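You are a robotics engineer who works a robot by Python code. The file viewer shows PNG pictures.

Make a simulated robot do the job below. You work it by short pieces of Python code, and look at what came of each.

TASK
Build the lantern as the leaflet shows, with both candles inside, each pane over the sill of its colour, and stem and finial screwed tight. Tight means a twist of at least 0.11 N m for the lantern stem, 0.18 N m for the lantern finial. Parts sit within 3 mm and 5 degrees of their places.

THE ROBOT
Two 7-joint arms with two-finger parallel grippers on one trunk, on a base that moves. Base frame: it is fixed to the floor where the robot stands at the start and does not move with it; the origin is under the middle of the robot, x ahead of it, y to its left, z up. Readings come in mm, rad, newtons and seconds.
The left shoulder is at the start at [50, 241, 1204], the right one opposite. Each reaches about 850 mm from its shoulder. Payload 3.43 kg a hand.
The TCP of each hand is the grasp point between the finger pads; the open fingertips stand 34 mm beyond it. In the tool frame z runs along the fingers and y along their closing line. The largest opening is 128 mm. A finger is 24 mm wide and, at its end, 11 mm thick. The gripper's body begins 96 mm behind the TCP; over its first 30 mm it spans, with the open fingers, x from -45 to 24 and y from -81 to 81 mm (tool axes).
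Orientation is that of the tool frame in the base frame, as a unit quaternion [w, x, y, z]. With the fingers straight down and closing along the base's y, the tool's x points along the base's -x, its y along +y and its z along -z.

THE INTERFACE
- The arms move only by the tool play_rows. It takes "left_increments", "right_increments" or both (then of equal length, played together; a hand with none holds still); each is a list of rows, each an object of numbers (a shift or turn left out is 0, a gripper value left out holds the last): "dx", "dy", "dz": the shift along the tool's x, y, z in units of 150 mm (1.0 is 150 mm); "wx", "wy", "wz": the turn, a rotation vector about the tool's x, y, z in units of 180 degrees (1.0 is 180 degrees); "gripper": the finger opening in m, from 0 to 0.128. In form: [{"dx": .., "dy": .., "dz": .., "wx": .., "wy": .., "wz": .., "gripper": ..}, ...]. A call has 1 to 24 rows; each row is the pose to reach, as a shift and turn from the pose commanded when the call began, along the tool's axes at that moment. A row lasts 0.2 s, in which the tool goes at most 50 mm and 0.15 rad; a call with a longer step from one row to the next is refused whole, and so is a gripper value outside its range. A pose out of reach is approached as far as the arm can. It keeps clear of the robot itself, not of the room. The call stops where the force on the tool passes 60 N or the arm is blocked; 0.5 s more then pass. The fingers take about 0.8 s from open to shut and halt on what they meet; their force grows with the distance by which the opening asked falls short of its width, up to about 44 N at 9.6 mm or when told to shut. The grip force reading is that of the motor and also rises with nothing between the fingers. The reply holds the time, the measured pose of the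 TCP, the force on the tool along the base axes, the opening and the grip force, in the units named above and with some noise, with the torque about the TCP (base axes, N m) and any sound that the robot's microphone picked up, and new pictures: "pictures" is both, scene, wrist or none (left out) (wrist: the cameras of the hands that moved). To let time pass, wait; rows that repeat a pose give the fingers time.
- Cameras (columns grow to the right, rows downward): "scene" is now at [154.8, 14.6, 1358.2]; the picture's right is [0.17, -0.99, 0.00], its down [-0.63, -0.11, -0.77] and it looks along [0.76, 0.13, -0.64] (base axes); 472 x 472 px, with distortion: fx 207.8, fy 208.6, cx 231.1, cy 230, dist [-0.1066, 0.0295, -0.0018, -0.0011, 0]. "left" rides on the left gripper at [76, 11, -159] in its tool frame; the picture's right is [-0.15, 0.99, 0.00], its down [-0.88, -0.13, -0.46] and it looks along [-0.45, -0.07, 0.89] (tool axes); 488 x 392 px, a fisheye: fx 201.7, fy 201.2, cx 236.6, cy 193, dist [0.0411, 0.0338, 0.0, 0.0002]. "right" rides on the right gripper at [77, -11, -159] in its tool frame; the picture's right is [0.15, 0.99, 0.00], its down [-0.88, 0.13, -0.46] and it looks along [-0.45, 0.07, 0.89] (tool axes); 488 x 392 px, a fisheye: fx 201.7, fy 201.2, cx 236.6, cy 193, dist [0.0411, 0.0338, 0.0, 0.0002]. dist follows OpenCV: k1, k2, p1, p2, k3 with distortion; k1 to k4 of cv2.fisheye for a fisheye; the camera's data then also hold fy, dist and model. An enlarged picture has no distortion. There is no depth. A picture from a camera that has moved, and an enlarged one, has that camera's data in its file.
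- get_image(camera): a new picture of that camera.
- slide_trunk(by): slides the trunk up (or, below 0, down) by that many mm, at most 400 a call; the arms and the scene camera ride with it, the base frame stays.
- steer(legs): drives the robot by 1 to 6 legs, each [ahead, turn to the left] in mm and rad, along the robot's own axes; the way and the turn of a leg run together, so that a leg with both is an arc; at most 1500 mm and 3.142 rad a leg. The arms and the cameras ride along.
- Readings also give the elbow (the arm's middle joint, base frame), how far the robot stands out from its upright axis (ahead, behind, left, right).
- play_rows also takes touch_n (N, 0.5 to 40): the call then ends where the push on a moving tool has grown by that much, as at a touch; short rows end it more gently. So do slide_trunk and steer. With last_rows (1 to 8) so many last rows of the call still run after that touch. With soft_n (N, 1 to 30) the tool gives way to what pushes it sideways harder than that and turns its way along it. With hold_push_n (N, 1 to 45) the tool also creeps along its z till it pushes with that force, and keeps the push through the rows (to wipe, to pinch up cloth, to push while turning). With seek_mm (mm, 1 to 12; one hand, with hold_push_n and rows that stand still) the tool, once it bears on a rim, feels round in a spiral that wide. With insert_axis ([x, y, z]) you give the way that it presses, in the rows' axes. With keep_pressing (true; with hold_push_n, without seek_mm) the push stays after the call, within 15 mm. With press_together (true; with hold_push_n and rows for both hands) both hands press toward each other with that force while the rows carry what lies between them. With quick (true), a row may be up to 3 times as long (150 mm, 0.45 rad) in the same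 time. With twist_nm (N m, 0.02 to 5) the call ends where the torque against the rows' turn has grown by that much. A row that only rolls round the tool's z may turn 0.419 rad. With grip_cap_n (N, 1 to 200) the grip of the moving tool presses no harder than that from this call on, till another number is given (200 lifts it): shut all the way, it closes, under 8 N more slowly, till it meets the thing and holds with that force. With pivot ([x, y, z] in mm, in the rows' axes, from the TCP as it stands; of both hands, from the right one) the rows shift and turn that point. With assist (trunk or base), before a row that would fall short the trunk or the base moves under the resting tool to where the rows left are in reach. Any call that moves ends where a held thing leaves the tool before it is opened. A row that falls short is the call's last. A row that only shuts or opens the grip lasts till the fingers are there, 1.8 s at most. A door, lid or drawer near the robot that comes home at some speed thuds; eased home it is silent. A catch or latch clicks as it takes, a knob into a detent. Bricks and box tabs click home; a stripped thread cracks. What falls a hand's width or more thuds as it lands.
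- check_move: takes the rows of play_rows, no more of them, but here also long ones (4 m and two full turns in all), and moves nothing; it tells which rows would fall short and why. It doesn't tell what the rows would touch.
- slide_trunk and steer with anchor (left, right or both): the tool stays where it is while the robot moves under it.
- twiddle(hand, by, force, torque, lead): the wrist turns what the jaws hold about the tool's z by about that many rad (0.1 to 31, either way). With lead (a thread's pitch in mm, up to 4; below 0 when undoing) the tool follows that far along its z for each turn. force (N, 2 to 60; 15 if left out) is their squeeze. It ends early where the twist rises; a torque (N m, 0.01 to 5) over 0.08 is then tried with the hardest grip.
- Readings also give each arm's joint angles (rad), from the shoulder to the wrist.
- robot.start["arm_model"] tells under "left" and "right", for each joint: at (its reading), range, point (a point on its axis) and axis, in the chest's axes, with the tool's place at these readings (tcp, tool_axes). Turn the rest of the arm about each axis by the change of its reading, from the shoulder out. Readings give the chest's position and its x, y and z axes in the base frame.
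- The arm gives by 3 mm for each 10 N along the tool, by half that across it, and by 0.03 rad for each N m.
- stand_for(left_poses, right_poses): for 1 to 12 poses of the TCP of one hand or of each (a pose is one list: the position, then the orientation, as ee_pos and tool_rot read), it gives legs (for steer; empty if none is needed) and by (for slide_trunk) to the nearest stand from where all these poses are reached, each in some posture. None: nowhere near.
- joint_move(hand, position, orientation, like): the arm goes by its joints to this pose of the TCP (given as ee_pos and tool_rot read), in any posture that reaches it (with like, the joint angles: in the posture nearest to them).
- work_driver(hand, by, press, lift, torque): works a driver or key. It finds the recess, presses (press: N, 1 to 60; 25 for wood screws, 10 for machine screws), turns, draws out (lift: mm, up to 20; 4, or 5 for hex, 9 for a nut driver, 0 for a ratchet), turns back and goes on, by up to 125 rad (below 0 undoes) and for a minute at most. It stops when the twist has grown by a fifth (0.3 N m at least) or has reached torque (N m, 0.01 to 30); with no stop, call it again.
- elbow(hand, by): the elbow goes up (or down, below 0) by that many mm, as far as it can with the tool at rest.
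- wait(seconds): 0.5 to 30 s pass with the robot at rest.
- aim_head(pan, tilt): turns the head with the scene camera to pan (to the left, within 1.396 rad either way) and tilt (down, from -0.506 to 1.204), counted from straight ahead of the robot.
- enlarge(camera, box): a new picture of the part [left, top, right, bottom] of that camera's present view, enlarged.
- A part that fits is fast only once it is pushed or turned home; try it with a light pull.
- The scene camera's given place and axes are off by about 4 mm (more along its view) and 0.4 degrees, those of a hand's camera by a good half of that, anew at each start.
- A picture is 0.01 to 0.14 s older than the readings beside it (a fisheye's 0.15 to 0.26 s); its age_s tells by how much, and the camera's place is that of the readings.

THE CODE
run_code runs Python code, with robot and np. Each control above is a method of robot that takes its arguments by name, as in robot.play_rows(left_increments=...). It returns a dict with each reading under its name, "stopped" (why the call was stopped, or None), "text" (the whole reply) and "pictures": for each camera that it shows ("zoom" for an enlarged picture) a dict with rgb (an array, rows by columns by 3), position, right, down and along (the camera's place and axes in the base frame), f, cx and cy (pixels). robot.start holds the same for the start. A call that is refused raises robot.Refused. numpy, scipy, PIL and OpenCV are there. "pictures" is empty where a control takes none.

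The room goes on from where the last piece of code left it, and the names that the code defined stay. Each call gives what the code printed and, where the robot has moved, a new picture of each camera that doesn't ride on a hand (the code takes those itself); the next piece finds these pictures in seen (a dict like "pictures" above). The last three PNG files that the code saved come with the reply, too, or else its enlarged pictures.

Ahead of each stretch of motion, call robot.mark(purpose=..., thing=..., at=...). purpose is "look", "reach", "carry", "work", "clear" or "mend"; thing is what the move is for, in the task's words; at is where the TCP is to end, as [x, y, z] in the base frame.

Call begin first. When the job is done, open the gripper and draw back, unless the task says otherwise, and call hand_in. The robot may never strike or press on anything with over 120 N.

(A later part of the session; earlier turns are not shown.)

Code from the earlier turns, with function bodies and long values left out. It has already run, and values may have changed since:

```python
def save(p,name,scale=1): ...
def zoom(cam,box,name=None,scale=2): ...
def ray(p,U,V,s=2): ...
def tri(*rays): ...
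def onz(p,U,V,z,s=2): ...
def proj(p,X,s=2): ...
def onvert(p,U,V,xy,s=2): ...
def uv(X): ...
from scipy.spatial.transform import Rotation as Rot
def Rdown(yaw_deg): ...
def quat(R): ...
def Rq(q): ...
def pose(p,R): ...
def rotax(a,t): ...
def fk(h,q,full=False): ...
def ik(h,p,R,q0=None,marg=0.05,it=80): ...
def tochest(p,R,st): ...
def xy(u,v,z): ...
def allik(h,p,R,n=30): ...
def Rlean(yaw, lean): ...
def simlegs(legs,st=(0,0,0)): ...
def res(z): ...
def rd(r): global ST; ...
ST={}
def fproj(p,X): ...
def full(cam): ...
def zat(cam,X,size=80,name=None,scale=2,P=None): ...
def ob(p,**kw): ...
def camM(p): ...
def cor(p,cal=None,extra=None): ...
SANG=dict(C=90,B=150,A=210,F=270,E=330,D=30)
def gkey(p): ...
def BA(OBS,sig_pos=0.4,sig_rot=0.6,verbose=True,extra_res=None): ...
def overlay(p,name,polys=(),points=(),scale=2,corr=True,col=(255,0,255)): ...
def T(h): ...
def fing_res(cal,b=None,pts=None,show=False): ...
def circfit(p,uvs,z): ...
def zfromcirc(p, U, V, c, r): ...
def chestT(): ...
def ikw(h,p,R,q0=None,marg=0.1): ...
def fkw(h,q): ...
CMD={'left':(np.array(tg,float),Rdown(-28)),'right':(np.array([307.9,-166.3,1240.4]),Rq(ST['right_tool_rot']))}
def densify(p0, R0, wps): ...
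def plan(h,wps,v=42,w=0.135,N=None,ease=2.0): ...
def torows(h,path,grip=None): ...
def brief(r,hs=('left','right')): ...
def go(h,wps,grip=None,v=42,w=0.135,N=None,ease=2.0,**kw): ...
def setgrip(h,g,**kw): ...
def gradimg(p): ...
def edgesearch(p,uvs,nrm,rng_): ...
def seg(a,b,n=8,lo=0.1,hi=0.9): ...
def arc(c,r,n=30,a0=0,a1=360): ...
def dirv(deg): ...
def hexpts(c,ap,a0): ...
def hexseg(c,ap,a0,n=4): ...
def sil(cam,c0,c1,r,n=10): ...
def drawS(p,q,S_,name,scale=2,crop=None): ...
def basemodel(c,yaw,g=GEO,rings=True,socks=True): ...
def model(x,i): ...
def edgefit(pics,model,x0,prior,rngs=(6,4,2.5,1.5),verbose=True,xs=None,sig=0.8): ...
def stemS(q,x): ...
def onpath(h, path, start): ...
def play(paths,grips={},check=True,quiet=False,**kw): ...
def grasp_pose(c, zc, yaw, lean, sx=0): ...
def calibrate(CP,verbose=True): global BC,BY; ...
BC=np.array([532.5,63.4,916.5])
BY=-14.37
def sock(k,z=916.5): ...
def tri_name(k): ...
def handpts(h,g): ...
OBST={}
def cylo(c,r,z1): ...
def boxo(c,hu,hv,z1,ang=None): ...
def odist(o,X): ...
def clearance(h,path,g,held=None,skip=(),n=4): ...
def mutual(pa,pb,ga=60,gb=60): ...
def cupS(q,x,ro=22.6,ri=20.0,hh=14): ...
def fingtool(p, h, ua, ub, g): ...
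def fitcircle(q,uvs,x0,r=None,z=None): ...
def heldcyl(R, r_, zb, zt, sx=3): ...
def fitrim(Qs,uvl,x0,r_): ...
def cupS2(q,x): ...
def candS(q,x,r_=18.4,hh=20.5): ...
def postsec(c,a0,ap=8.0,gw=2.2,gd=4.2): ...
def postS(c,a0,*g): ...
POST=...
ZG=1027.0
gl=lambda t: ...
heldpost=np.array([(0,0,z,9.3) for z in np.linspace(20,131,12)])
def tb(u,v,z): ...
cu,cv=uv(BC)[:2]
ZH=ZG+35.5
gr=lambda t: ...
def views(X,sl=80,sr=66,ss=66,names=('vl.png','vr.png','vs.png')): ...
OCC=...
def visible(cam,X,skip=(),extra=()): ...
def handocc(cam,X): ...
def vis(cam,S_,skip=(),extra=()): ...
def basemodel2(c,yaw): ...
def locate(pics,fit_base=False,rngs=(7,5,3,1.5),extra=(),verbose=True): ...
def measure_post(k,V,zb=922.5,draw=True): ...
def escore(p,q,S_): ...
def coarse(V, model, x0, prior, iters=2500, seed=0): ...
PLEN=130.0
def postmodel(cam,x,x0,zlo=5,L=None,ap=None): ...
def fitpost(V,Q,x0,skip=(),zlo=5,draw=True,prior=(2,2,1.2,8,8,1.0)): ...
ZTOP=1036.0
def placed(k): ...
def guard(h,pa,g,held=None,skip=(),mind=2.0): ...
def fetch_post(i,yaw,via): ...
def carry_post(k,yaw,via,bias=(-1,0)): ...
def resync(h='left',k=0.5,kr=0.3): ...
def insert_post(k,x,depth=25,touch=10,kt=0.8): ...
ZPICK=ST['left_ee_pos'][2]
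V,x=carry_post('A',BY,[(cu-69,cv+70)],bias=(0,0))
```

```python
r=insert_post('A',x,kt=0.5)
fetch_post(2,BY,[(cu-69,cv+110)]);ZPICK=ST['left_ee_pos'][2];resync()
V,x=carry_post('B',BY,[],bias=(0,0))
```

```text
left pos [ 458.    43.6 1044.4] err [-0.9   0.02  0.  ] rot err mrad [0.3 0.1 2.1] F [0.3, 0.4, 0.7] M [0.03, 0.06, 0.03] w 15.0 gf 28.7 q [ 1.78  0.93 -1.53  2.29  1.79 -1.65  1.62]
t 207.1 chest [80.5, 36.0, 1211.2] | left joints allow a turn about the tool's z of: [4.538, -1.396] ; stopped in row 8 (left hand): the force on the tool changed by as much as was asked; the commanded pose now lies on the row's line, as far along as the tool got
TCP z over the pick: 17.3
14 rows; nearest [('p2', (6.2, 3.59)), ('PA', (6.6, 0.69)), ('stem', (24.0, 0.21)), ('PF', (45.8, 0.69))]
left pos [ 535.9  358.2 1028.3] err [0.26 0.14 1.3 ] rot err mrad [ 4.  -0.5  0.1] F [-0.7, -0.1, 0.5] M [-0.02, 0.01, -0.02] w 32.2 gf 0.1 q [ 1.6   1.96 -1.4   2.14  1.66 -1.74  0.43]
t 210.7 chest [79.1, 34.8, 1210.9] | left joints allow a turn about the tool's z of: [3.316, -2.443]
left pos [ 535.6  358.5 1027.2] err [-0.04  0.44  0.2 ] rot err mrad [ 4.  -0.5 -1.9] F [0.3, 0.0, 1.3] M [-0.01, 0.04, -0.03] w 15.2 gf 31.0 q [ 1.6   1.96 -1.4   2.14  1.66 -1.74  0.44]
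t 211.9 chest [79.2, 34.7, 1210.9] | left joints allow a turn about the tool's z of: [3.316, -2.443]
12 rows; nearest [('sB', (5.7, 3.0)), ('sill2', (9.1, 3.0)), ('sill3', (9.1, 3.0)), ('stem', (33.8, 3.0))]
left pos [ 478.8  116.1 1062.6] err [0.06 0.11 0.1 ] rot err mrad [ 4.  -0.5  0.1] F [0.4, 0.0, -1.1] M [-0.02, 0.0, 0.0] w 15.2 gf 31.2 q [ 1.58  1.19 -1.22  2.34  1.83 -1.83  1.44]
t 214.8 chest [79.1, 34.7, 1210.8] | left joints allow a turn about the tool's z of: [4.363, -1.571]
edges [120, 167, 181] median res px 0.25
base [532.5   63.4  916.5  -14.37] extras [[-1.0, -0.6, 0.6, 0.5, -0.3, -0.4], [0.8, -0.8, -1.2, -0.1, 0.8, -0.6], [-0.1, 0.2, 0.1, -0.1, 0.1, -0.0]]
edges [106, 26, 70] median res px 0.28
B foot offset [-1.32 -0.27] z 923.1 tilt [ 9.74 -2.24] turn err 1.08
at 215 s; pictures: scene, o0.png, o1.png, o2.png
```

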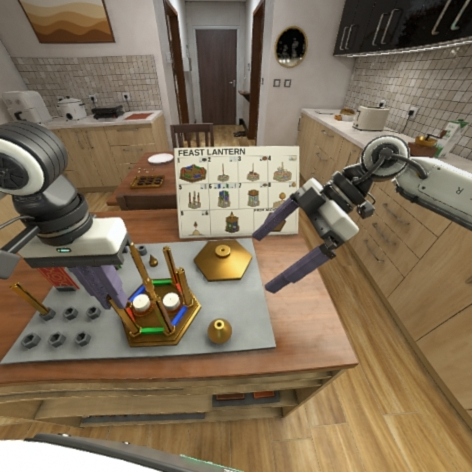

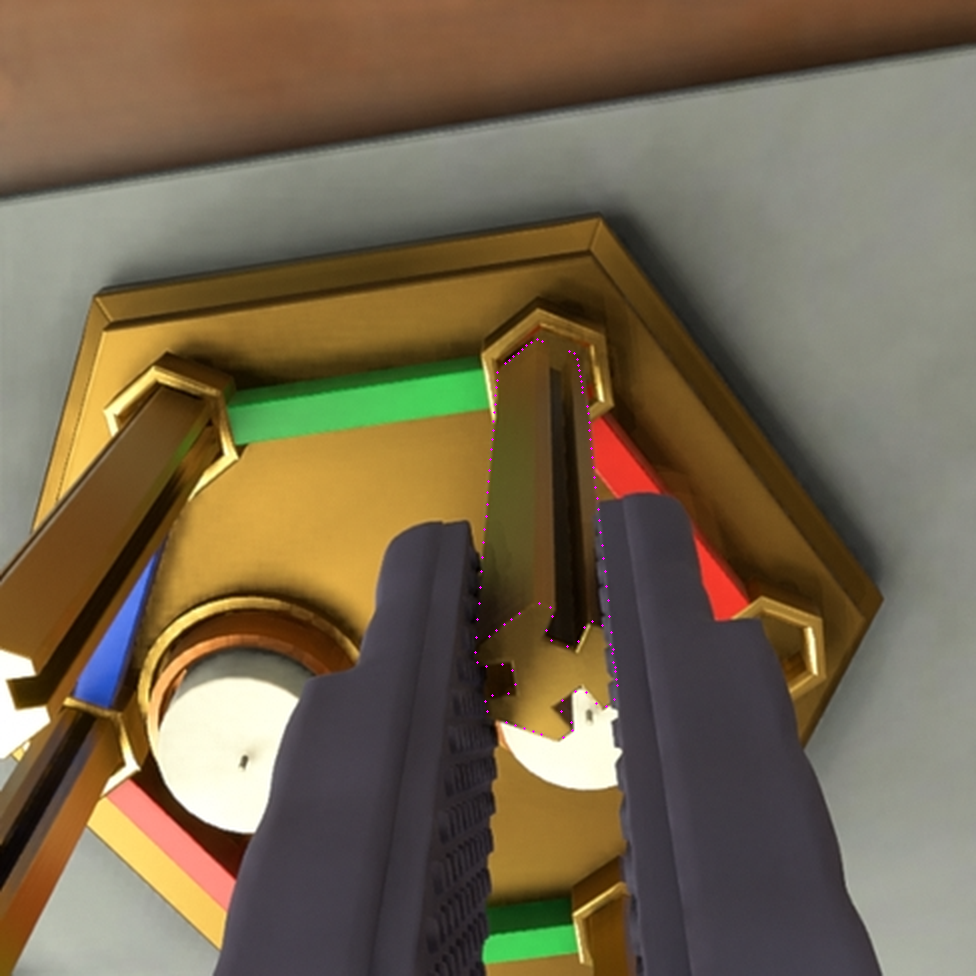

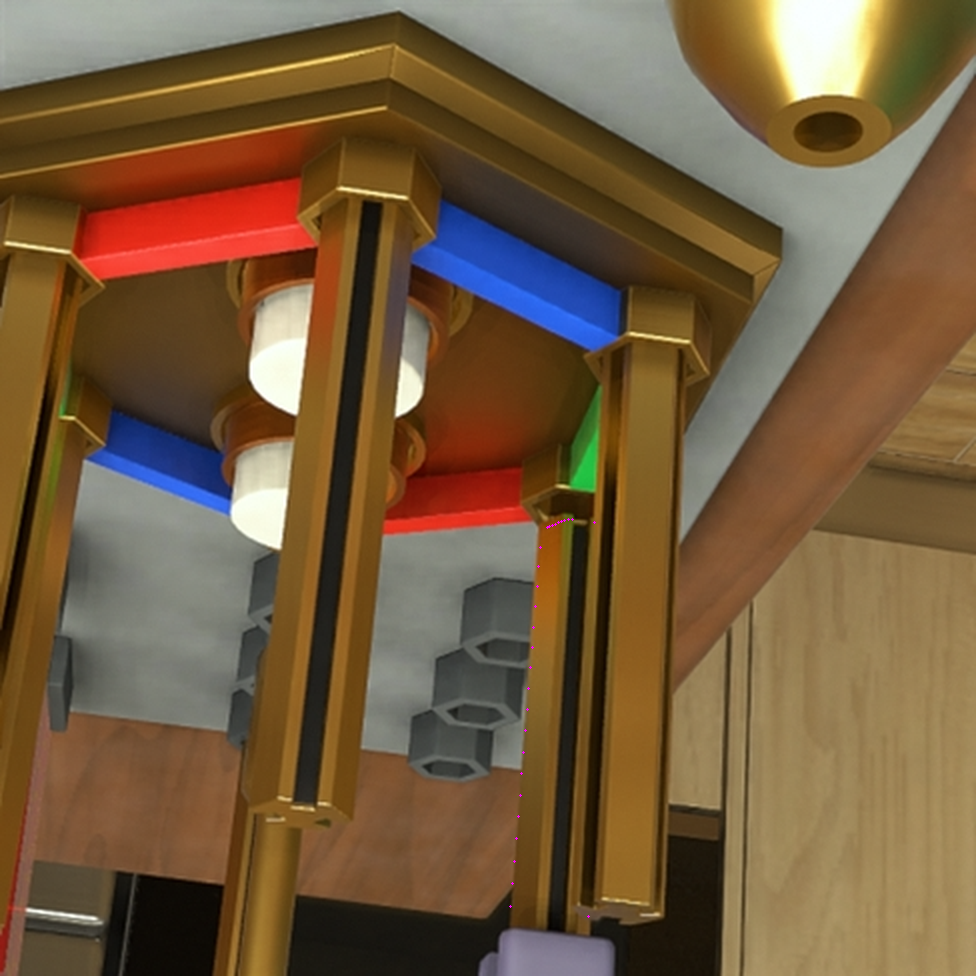

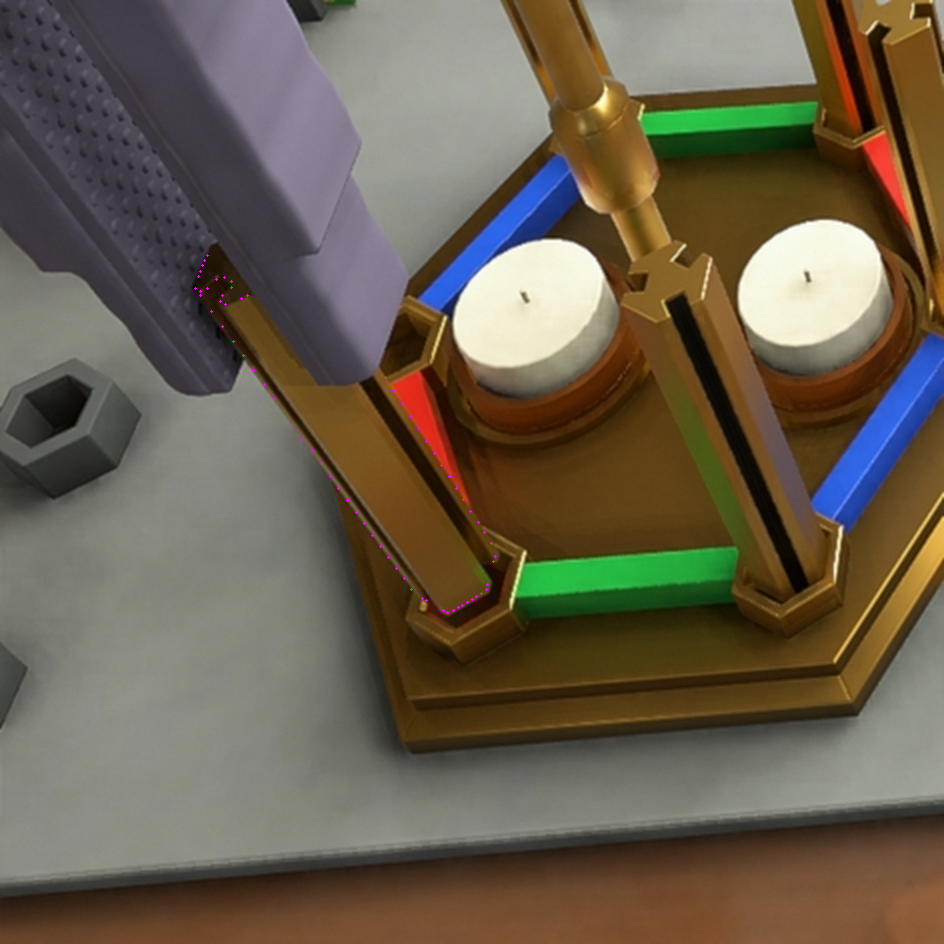

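```python
r=insert_post('B',x,kt=0.5)
fetch_post(5,BY,[]);ZPICK=ST['left_ee_pos'][2];resync()
V,x=carry_post('C',BY-60,[],bias=(0,0))
```

```text
left pos [ 480.8  116.1 1045.1] err [ 1.41 -0.31  0.  ] rot err mrad [-2.3  9.3  0.1] F [-1.2, -1.6, 1.2] M [-0.11, 0.16, 0.0] w 15.2 gf 31.2 q [ 1.54  1.21 -1.24  2.35  1.78 -1.79  1.41]
t 216.8 chest [78.9, 34.7, 1210.7] | left joints allow a turn about the tool's z of: [4.363, -1.571] ; stopped in row 8 (left hand): the force on the tool changed by as much as was asked; the commanded pose now lies on the row's line, as far along as the tool got
TCP z over the pick: 17.9
12 rows; nearest [('PB', (6.1, 0.22)), ('p5', (6.2, 2.59)), ('stem', (22.5, 0.22)), ('PA', (34.9, 0.22))]
left pos [ 599.4  341.7 1029. ] err [ 0.9  -0.22  2.  ] rot err mrad [2.5 3.7 0.1] F [0.1, 0.3, 0.0] M [0.01, 0.02, 0.0] w 32.1 gf 0.0 q [ 1.47  1.76 -1.3   1.92  1.65 -1.72  0.42]
t 220.3 chest [79.8, 34.9, 1209.7] | left joints allow a turn about the tool's z of: [3.316, -2.443]
left pos [ 599.3  341.6 1029. ] err [ 0.8  -0.32  2.  ] rot err mrad [-5.5  4.7  0.1] F [-0.2, 0.1, 0.1] M [-0.1, 0.0, -0.01] w 15.0 gf 27.4 q [ 1.47  1.76 -1.3   1.92  1.65 -1.72  0.41]
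t 221.8 chest [79.9, 34.7, 1209.7] | left joints allow a turn about the tool's z of: [3.316, -2.443]
13 rows; nearest [('sC', (5.7, 3.0)), ('sill1', (9.1, 3.0)), ('sill2', (9.1, 3.0)), ('cupL', (11.5, 3.0))]
left pos [ 550.5  136.7 1064.3] err [-0.66  0.45  1.8 ] rot err mrad [ 4.   2.  -1.8] F [0.7, -0.6, -0.9] M [0.0, 0.02, 0.0] w 15.0 gf 27.9 q [ 1.51  1.23 -1.19  2.11  1.73 -1.86  0.1 ]
t 224.9 chest [79.7, 35.6, 1211.6] | left joints allow a turn about the tool's z of: [3.142, -2.793]
edges [114, 172, 158] median res px 0.23
base [532.5   63.4  916.5  -14.37] extras [[0.4, -1.3, -0.4, 1.1, 0.1, 0.0], [0.8, -0.8, -1.2, -0.2, 0.8, -0.1], [-0.1, 0.1, 0.1, -0.2, 0.2, 0.1]]
edges [83, 23, 35] median res px 0.25
C foot offset [0.28 2.05] z 925.1 tilt [ 4.57 -9.57] turn err 0.17
at 225 s; pictures: scene, o0.png, o1.png, o2.png
```

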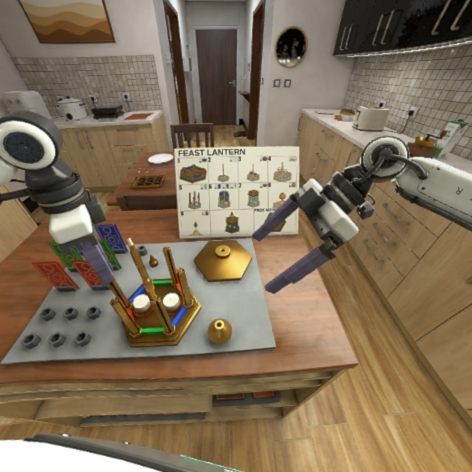

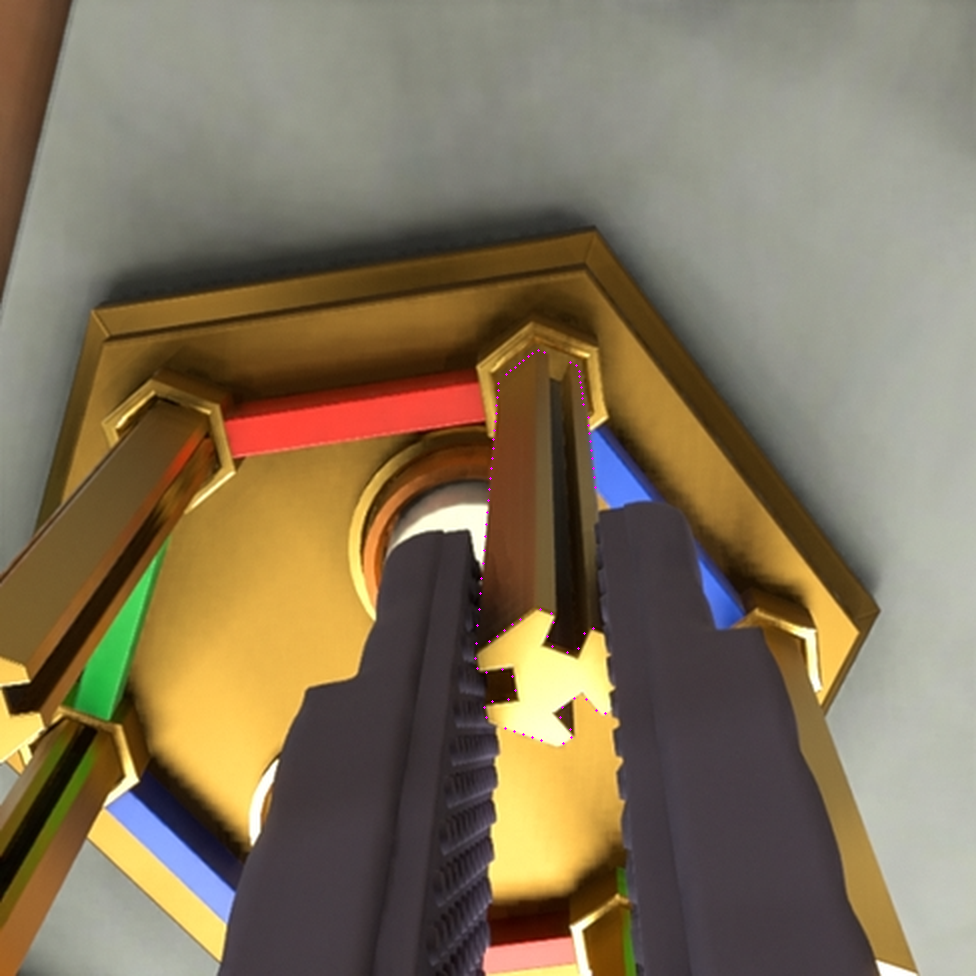

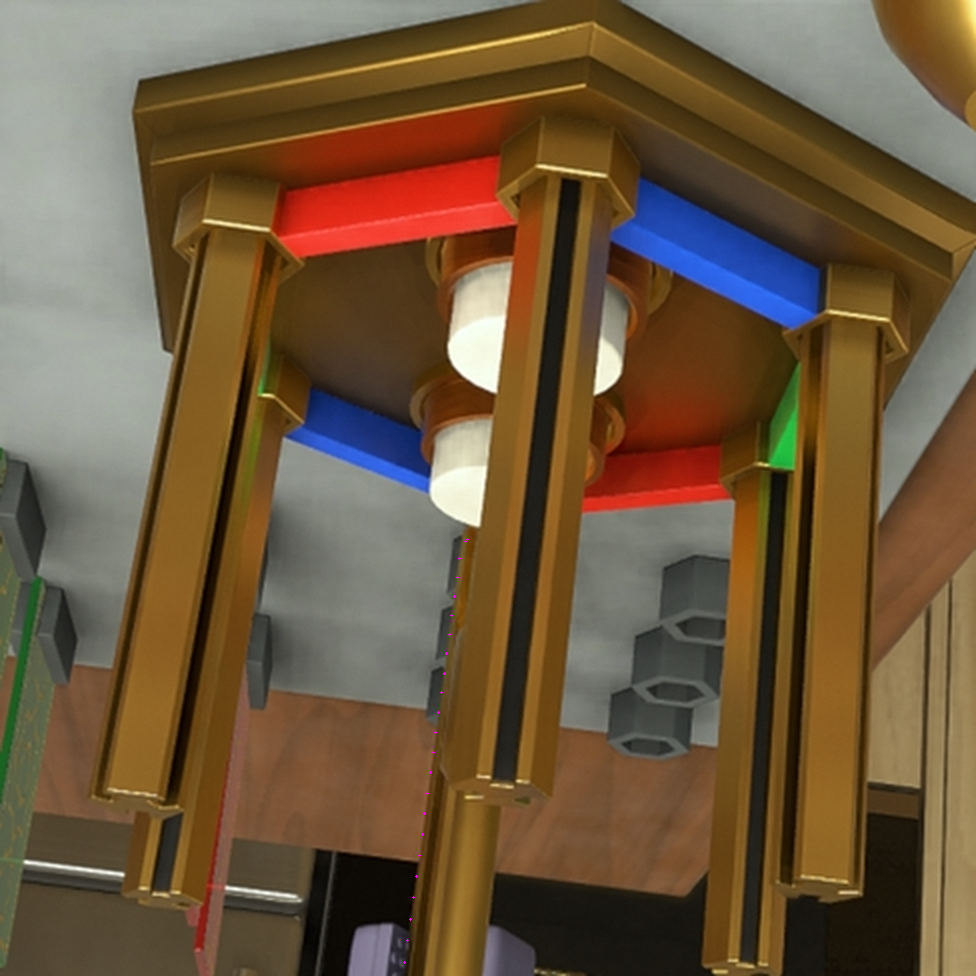

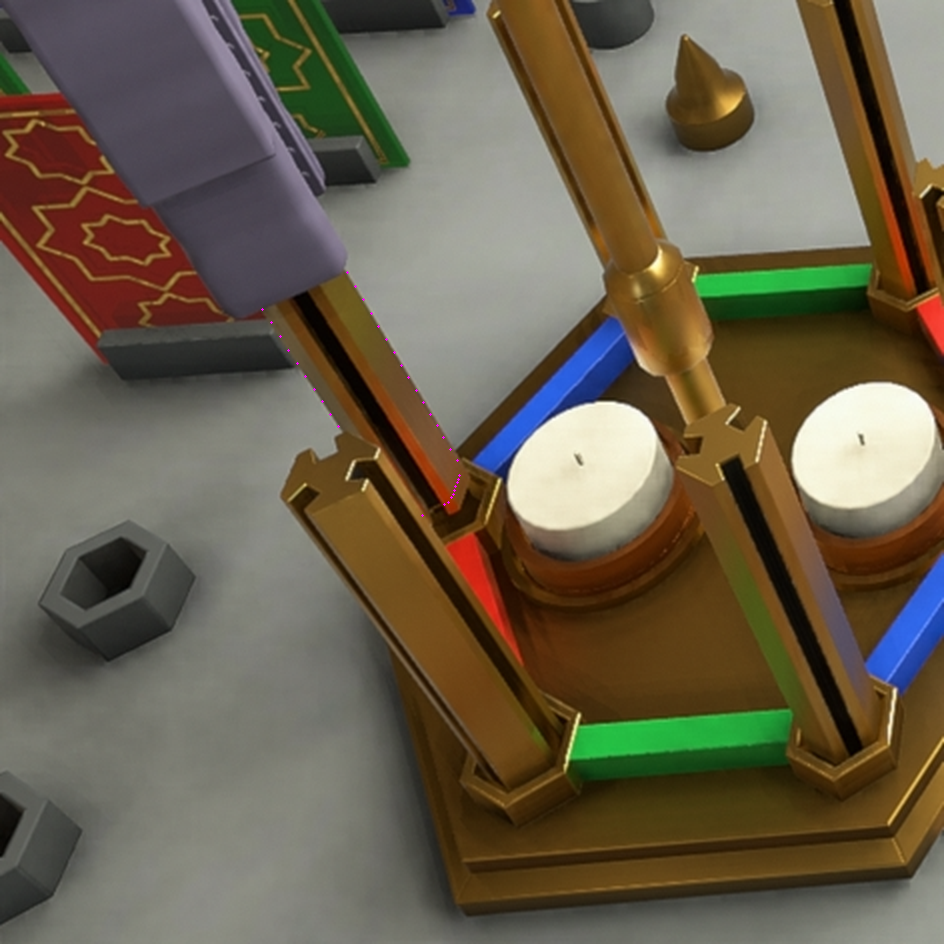

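```python
r=insert_post('C',x,kt=0.5,depth=27)
PANE={}
for k in('r1','r2','g1','g2','b1','b2'):
    A_,B_=tri_name(k+'L'),tri_name(k+'R');PANE[k]=(A_+B_)/2;print(k,PANE[k],uv(PANE[k]),np.linalg.norm(A_-B_),np.degrees(np.arctan2(*(A_-B_)[1::-1])))
ZP=1016.5;YP=BY-90
def fetch_pane(k,via=(),g0=32,zup=1104):
    p0,R0_=CMD['left'];R=Rdown(YP);P_=PANE[k][:2];y0=np.degrees(np.arctan2(-R0_[1,0],-R0_[0,0]));y0=y0-360 if y0>60 else y0;n=len(via)+1
    wl=[(np.r_[p0[:2],zup],R0_,18)]+[(tb(u,v,zup-4),Rdown(y0+(YP-y0)*(j+1)/n),40) for j,(u,v) in enumerate(via)]+[(np.r_[P_,1080],R,22),(np.r_[P_,ZP],R)]
    g=lambda t:g0 if t<1.1 else 22
    pa=plan('left',wl,v=38);guard('left',pa,g)
    robot.mark(purpose='reach',thing='pane',at=[float(a) for a in np.r_[P_,ZP].round()])
    play({'left':pa},{'left':g})
robot.mark(purpose='clear',thing='post',at=[551,136,1104])
setgrip('left',32,quiet=True)
fetch_pane('r1');resync()
i1=zat('left',PANE['r1'],140,'i1.png');i2=zat('scene',np.r_[BC[:2],1036],110,'i2.png');i3=zat('right',np.r_[BC[:2],1000],100,'i3.png')
```

```text
left pos [ 550.4  135.  1059.1] err [-0.2   0.07  0.  ] rot err mrad [-3.4 -1.8 -3.4] F [0.9, 0.1, 0.8] M [0.03, -0.06, -0.03] w 15.0 gf 28.2 q [ 1.5   1.24 -1.19  2.12  1.72 -1.84  0.1 ]
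t 226.2 chest [79.5, 35.5, 1211.5] | left joints allow a turn about the tool's z of: [3.142, -2.793] ; stopped in row 4 (left hand): the force on the tool changed by as much as was asked; the commanded pose now lies on the row's line, as far along as the tool got
TCP z over the pick: 30.1
Traceback (most recent call last):
  File "code77", line 1, in <module>
    r=insert_post('C',x,kt=0.5,depth=27)
  File "code74", line 10, in insert_post
    if not r['stopped'] or ST['left_ee_pos'][2]-ZPICK>21: raise RuntimeError('post not home')
                                                          ^^^^^^^^^^^^^^^^^^^^^^^^^^^^^^^^^^^
RuntimeError: post not home
at 226 s; pictures: scene
```

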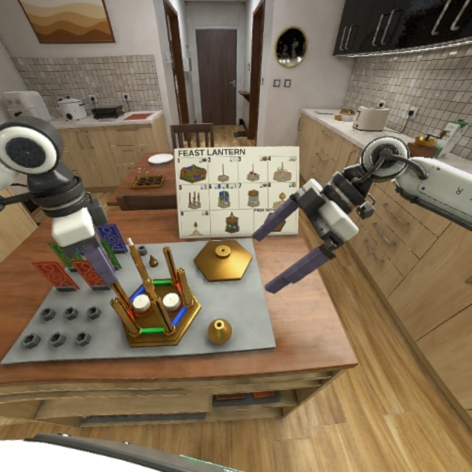

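```python
V=views((sock('C')*2+BC)/3+[0,0,15],115,90,95,(None,None,None));x=measure_post('C',V,zb=917.5,draw=False)
w1=zat('left',sock('C')+[0,0,4],30,'w1.png');w2=zat('scene',sock('C')+[0,0,4],30,'w2.png')
```

```text
edges [115, 171, 157] median res px 0.24
base [532.5   63.4  916.5  -14.37] extras [[0.3, -1.1, -0.3, 0.9, -0.0, -0.3], [0.7, -1.1, -1.2, 0.1, 0.8, -0.0], [-0.1, 0.1, 0.1, -0.2, 0.0, -0.1]]
edges [86, 20, 34] median res px 0.23
C foot offset [ 0.77 -1.9 ] z 917.8 tilt [ 0.58 -2.01] turn err 0.33
at 226 s; pictures: w1.png, w2.png
```

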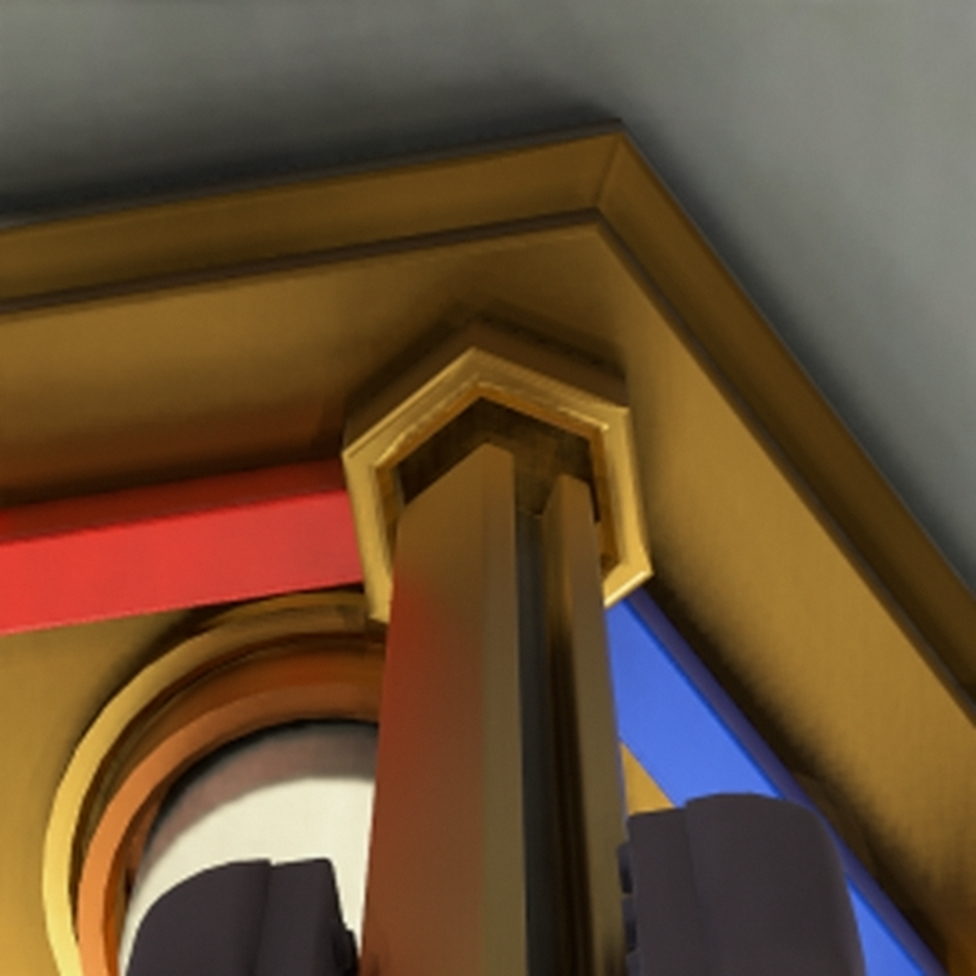

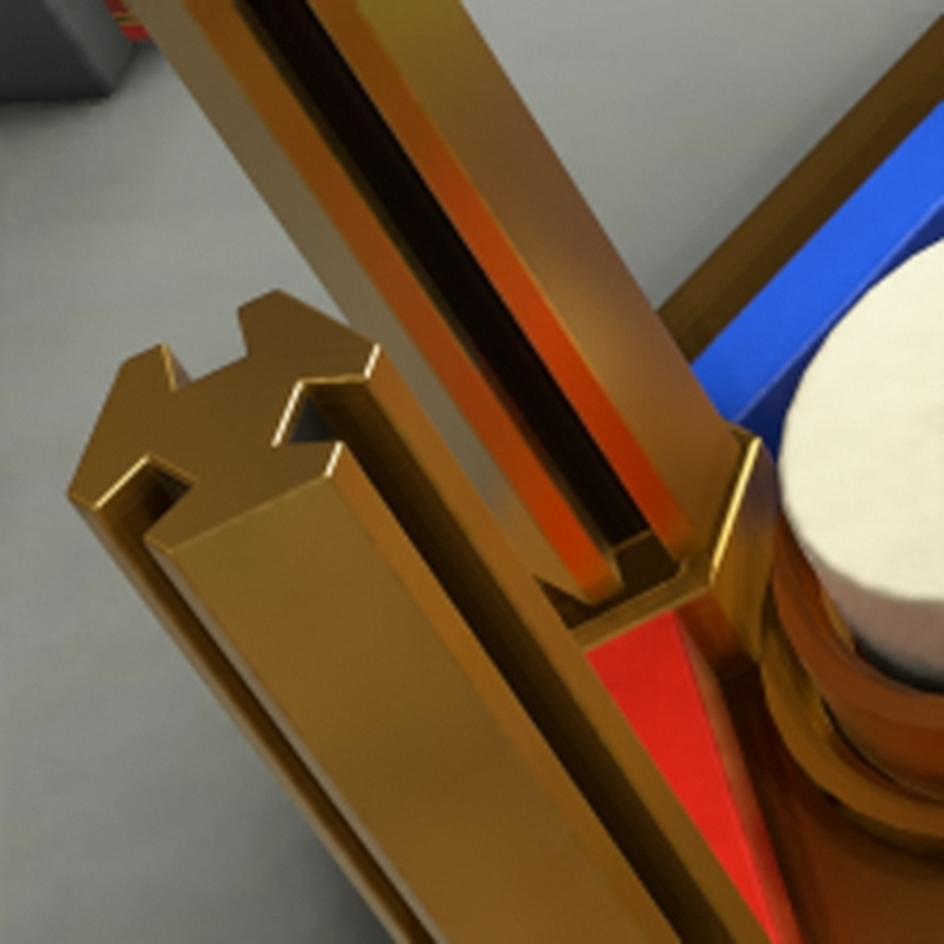

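```python
robot.mark(purpose='mend',thing='post',at=[550,137,1047])
p,R=CMD['left'];print(p)
r=go('left',[(p+[0,0,2],R,1),(p+[-0.7,1.8,1.5],R)],v=2,ease=0.7)
V=views((sock('C')*2+BC)/3+[0,0,15],115,90,95,(None,None,None));x=measure_post('C',V,zb=919,draw=False)
w1=zat('left',sock('C')+[0,0,4],30,'w1.png')
```

```text
[ 550.6   134.93 1059.1 ]
left pos [ 550.2  135.8 1060.3] err [ 0.3  -0.93 -0.3 ] rot err mrad [ 5.  -0.6 -1.8] F [-0.3, 0.3, -1.7] M [-0.01, -0.02, -0.01] w 15.0 gf 28.0 q [ 1.5   1.24 -1.19  2.12  1.72 -1.85  0.1 ]
t 226.9 chest [79.7, 35.4, 1211.5] | left joints allow a turn about the tool's z of: [3.142, -2.793]
edges [119, 172, 158] median res px 0.24
base [532.5   63.4  916.5  -14.37] extras [[0.5, -0.3, -0.4, 0.3, 0.1, -0.1], [0.8, -0.7, -1.1, -0.2, 0.7, -0.1], [-0.0, 0.1, 0.1, -0.1, 0.1, 0.1]]
edges [85, 20, 33] median res px 0.26
C foot offset [0.68 1.41] z 920.0 tilt [ 0.22 -8.27] turn err 0.40
at 227 s; pictures: scene, w1.png
```

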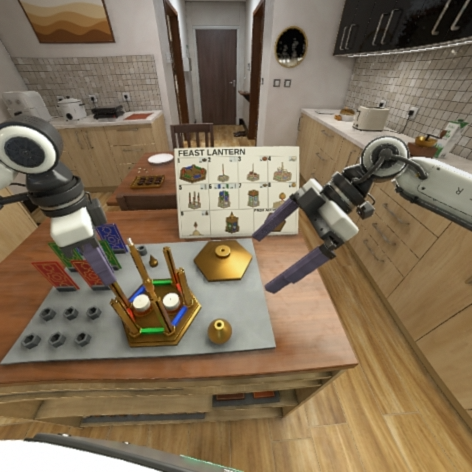

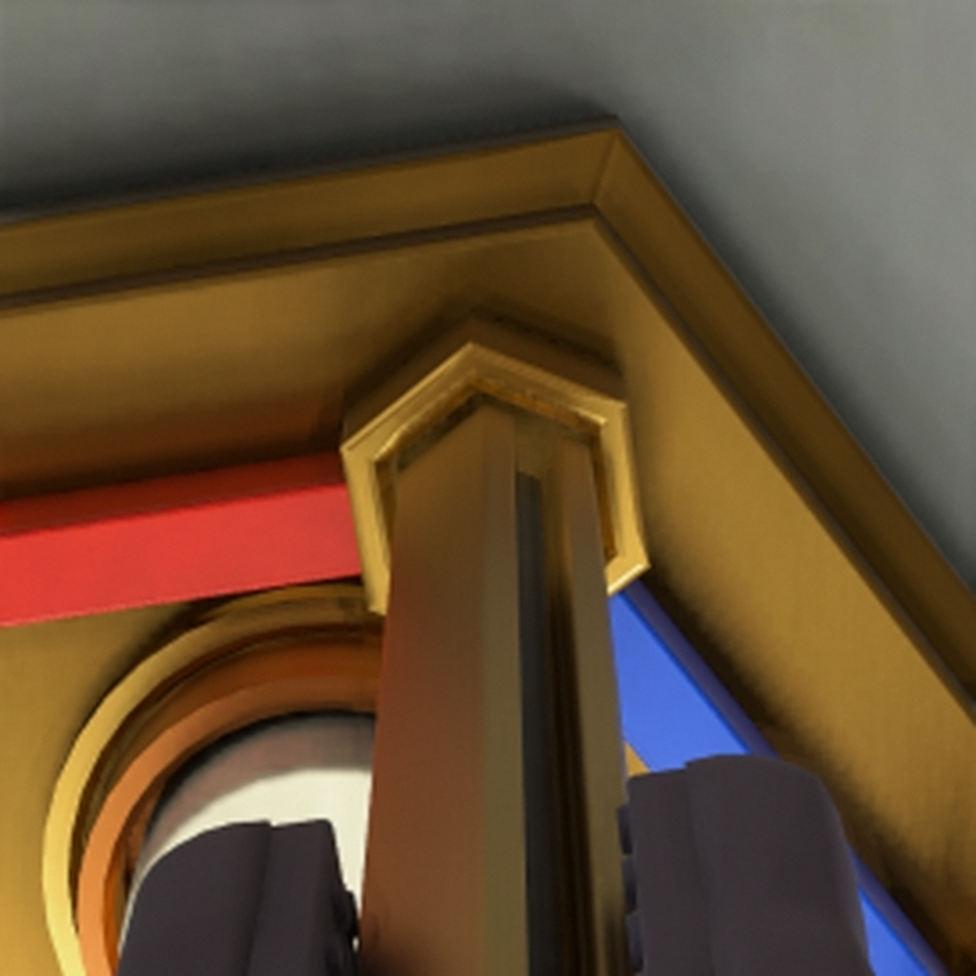

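```python
robot.mark(purpose='carry',thing='post',at=[550,136,1047])
p,R=CMD['left'];p2=p+[-0.35,-0.65,0]
r=go('left',[(p2+[0,0,-1],R,0.5),(p2+[0,0,-20],R)],v=4,ease=0.7,touch_n=10)
print('TCP z over the pick: %.1f'%(ST['left_ee_pos'][2]-ZPICK))
```

```text
left pos [ 549.3  136.7 1047.6] err [-0.25  0.62  0.  ] rot err mrad [ 4.2 -5.  -1.8] F [2.2, 0.5, 1.1] M [0.04, -0.05, -0.03] w 15.0 gf 27.6 q [ 1.47  1.25 -1.2   2.14  1.69 -1.82  0.1 ]
t 228.8 chest [79.5, 35.5, 1211.5] | left joints allow a turn about the tool's z of: [2.967, -2.793] ; stopped in row 7 (left hand): the force on the tool changed by as much as was asked; the commanded pose now lies on the row's line, as far along as the tool got
TCP z over the pick: 18.6
at 229 s; pictures: scene
```

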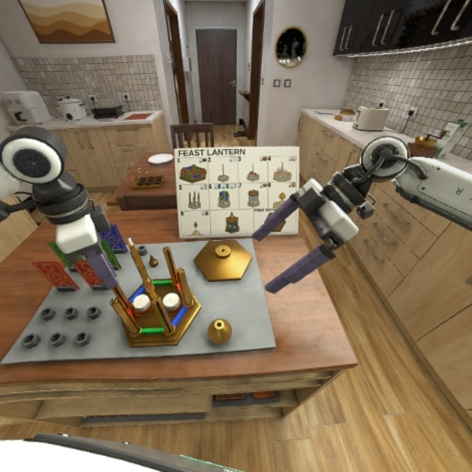

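```python
placed('C');CMD['left']=(CMD['left'][0]-[0,0,0.5],CMD['left'][1])
PANE={}
for k in('r1','r2','g1','g2','b1','b2'):
    A_,B_=tri_name(k+'L'),tri_name(k+'R');PANE[k]=(A_+B_)/2;print(k,PANE[k],uv(PANE[k]),np.linalg.norm(A_-B_),np.degrees(np.arctan2(*(A_-B_)[1::-1])))
ZP=1016.5;YP=BY-90
def fetch_pane(k,via=(),g0=32,zup=1104):
    p0,R0_=CMD['left'];R=Rdown(YP);P_=PANE[k][:2];y0=np.degrees(np.arctan2(-R0_[1,0],-R0_[0,0]));y0=y0-360 if y0>60 else y0;n=len(via)+1
    wl=[(np.r_[p0[:2],zup],R0_,18)]+[(tb(u,v,zup-4),Rdown(y0+(YP-y0)*(j+1)/n),40) for j,(u,v) in enumerate(via)]+[(np.r_[P_,1080],R,22),(np.r_[P_,ZP],R)]
    g=lambda t:g0 if t<1.1 else 22
    pa=plan('left',wl,v=38);guard('left',pa,g)
    robot.mark(purpose='reach',thing='pane',at=[float(a) for a in np.r_[P_,ZP].round()])
    play({'left':pa},{'left':g})
robot.mark(purpose='clear',thing='post',at=[551,136,1104])
setgrip('left',32,quiet=True)
fetch_pane('r1');resync()
i1=zat('left',PANE['r1'],140,'i1.png');i2=zat('scene',np.r_[BC[:2],990],120,'i2.png');i3=zat('right',np.r_[BC[:2],980],105,'i3.png')
```

```text
r1 [ 645.61  215.82 1004.19] [ 571.65  369.6  1004.19] 65.84858060940583 75.80327143287931
r2 [ 670.8   313.19 1004.34] [ 571.84  470.18 1004.34] 66.28476813550635 75.63038421390952
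g1 [ 714.03  198.5  1004.06] [ 642.23  369.84 1004.06] 64.97957741076907 76.26802500326568
g2 [ 739.12  295.96 1004.05] [ 642.29  470.47 1004.05] 66.28241593833282 75.33530964998985
b1 [ 782.03  181.23 1004.01] [ 712.39  370.02 1004.01] 65.5166687765843 75.23501355690473
b2 [ 806.88  278.59 1004.24] [ 712.25  470.5  1004.24] 66.47380013427187 75.50190042676331
10 rows; nearest [('PC', (5.1, 0.21)), ('r1', (8.8, 2.64)), ('stem', (24.8, 0.21)), ('PB', (33.5, 0.21))]
left pos [ 645.   216.4 1015.4] err [-0.61  0.58 -1.1 ] rot err mrad [ 2.8 -0.4 -0.2] F [-0.2, 0.6, 0.5] M [-0.06, -0.03, 0.0] w 22.2 gf 0.2 q [ 1.34  1.36 -1.18  1.82  1.56 -1.74 -0.87]
t 232.1 chest [79.6, 35.5, 1211.6] | left joints allow a turn about the tool's z of: [2.094, -3.84]
at 232 s; pictures: scene, i1.png, i2.png, i3.png
```

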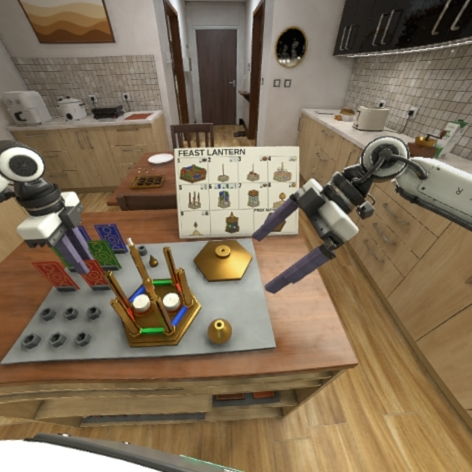

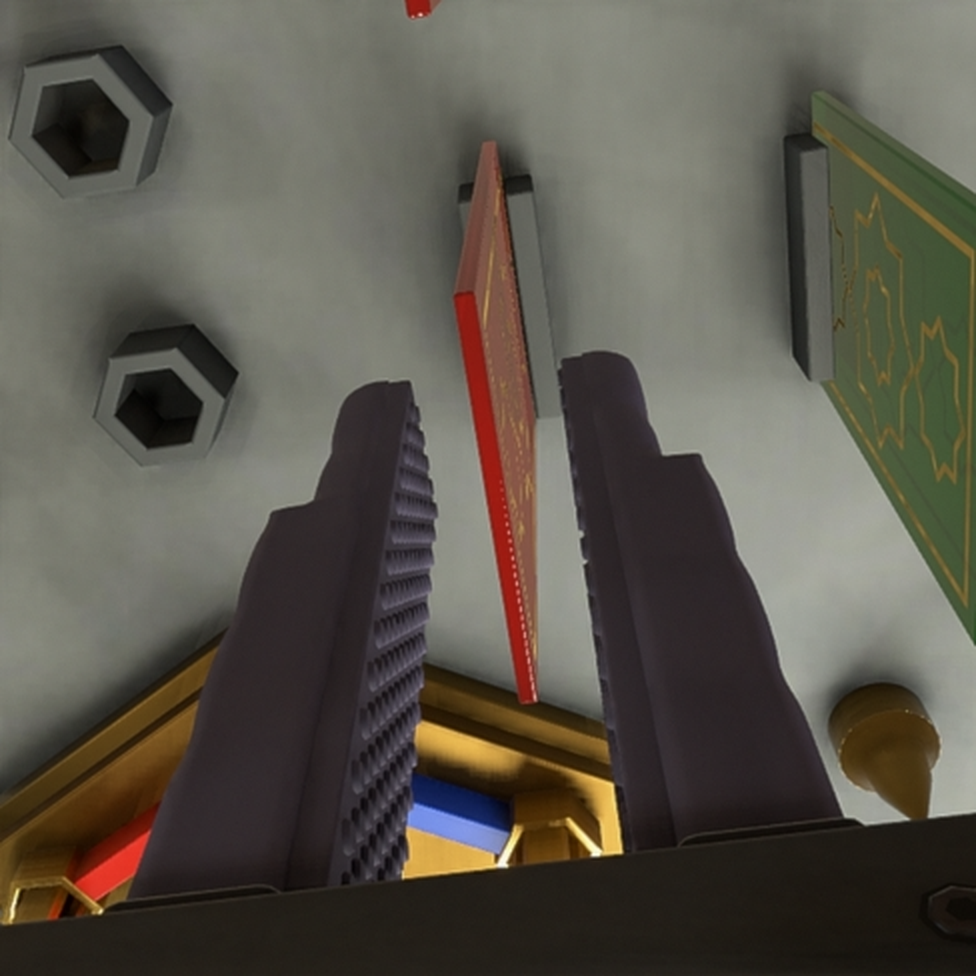

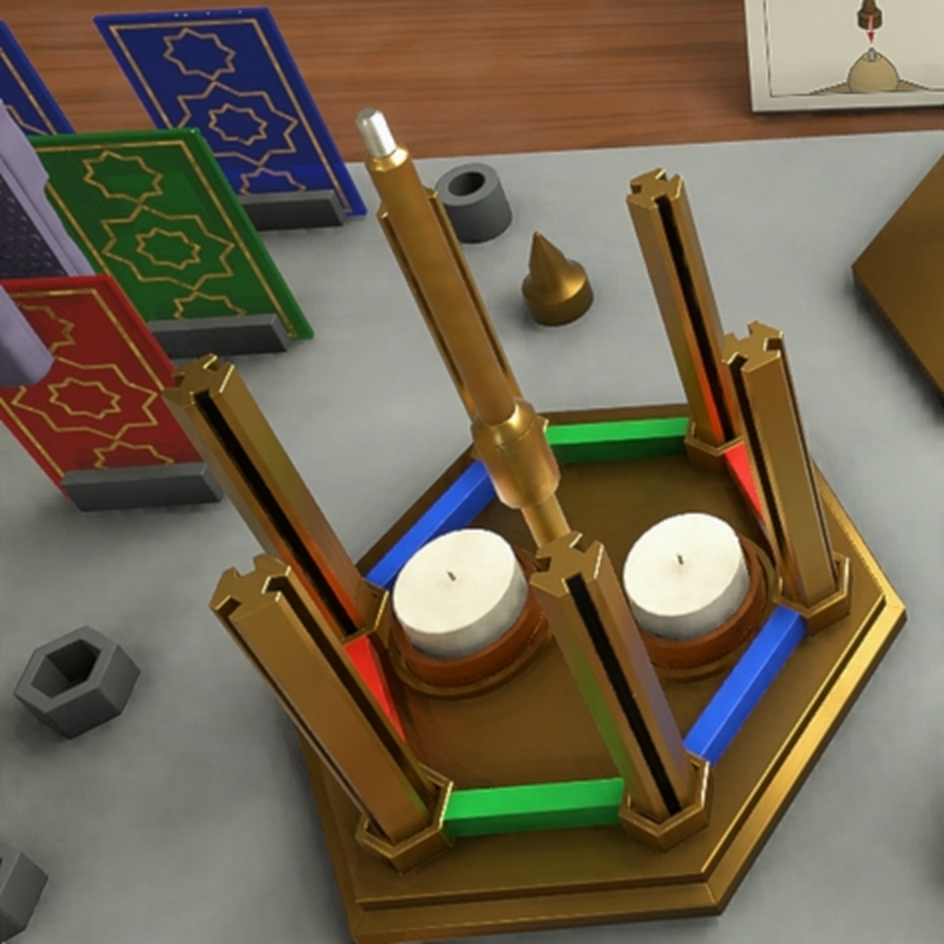

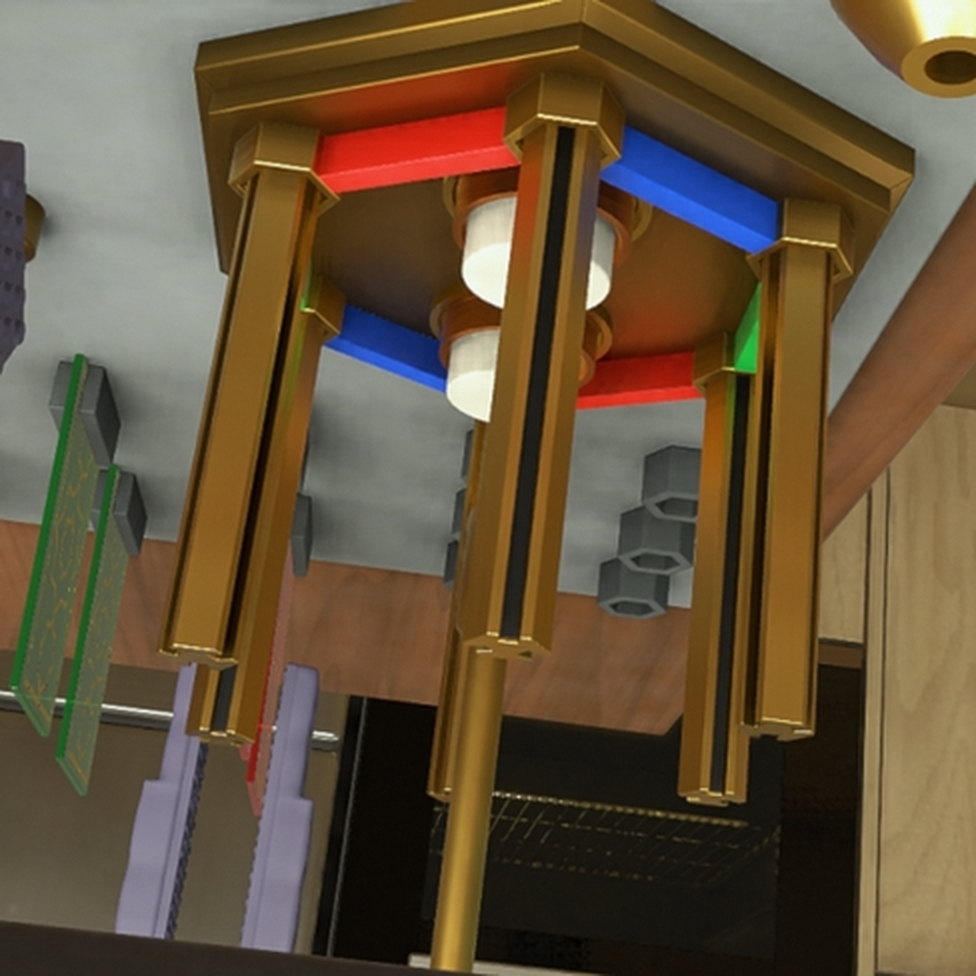

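```python
pl,Rl=T('left');q=cor(i1);fo=fingtool(i1,'left',(410,381),(561,360),22.2);print(fo)
for nm,u_,z in(('near top a',(455,294),1004.2),('near top b',(474,292),1004.2),('far top a',(520,704),1004.2),('far top b',(536,702),1004.2),('near bottom a',(484,142),887),('near bottom b',(496,141),887)): print(nm,Rl.T@(onz(q,*u_,z)-pl)-fo[0])
TOPS={k:np.r_[sock(k)[:2],1035.5,BY+SANG[k]] for k in SANG}
def postS2(cam,k,t,zlo=20):
    S0=sock(k);d=(t[:2]-S0[:2])/(t[2]-911);x=[*(t[:2]-d*PLEN),t[2]-PLEN,*(d*1000),t[3]]
    return postmodel(cam,x,np.r_[S0[:2],905.5,0,0,BY+SANG[k]],zlo)
def fit_scene(V,ks='ABCDEF',extra=(),sdp=1.0,draw=True,rngs=(4,3,2,1.5)):
    Q,bb=locate(V,extra=extra,verbose=False);n=len(ks)
    mb=[vis(p['position'],basemodel2(BC,BY),extra=extra) for p in V]
    mp=[[vis(q['position'],postS2(q['position'],k,TOPS[k]),skip=('P'+k,),extra=extra) for k in ks] for q in Q]
    Bm=basemodel2(BC,BY)
    def m(x,i):
        q=cor(Q[i],cal=x[4*n+6*i:4*n+6*i+6]);return q,np.vstack([Bm[mb[i]]]+[postS2(Q[i]['position'],k,x[4*j:4*j+4])[mp[i][j]] for j,k in enumerate(ks)])
    x0=np.r_[np.ravel([TOPS[k] for k in ks]),np.zeros(6*len(V))]
    x=edgefit(V,m,x0,np.r_[[sdp,sdp,0.6,1.0]*n,[.7,.7,.7,1.2,1.2,1.2]*len(V)],rngs=rngs)
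    out={k:x[4*j:4*j+4] for j,k in enumerate(ks)}
    for k in ks: print(k,'top offset',out[k][:2]-sock(k)[:2],'z %.1f'%out[k][2],'turn %.1f'%(out[k][3]-BY-SANG[k]))
    if draw:
        for i,p in enumerate(V): drawS(p,*m(x,i),f'o{i}.png')
    return [m(x,i)[0] for i in range(len(V))],out
Q,tops=fit_scene([i2,i3])
```

```text
(array([-0.45,  2.18,  0.  ]), np.float64(1.646484368331972))
near top a [30.93 -1.18 11.29]
near top b [30.82  1.38 11.28]
far top a [-35.22  -1.5   11.1 ]
far top b [-35.22   1.03  11.1 ]
near bottom a [ 30.73   2.26 128.48]
near bottom b [ 30.56   4.83 128.48]
edges [679, 599] median res px 0.26
A top offset [0.77 0.15] z 1036.1 turn -0.3
B top offset [ 0.19 -0.33] z 1036.8 turn -0.0
C top offset [ 0.1  -0.17] z 1036.6 turn 0.2
D top offset [-0.66 -0.12] z 1036.7 turn -0.0
E top offset [-0.48 -0.22] z 1036.5 turn 0.5
F top offset [-0.24  0.63] z 1036.4 turn 0.5
at 232 s; pictures: o0.png, o1.png
```

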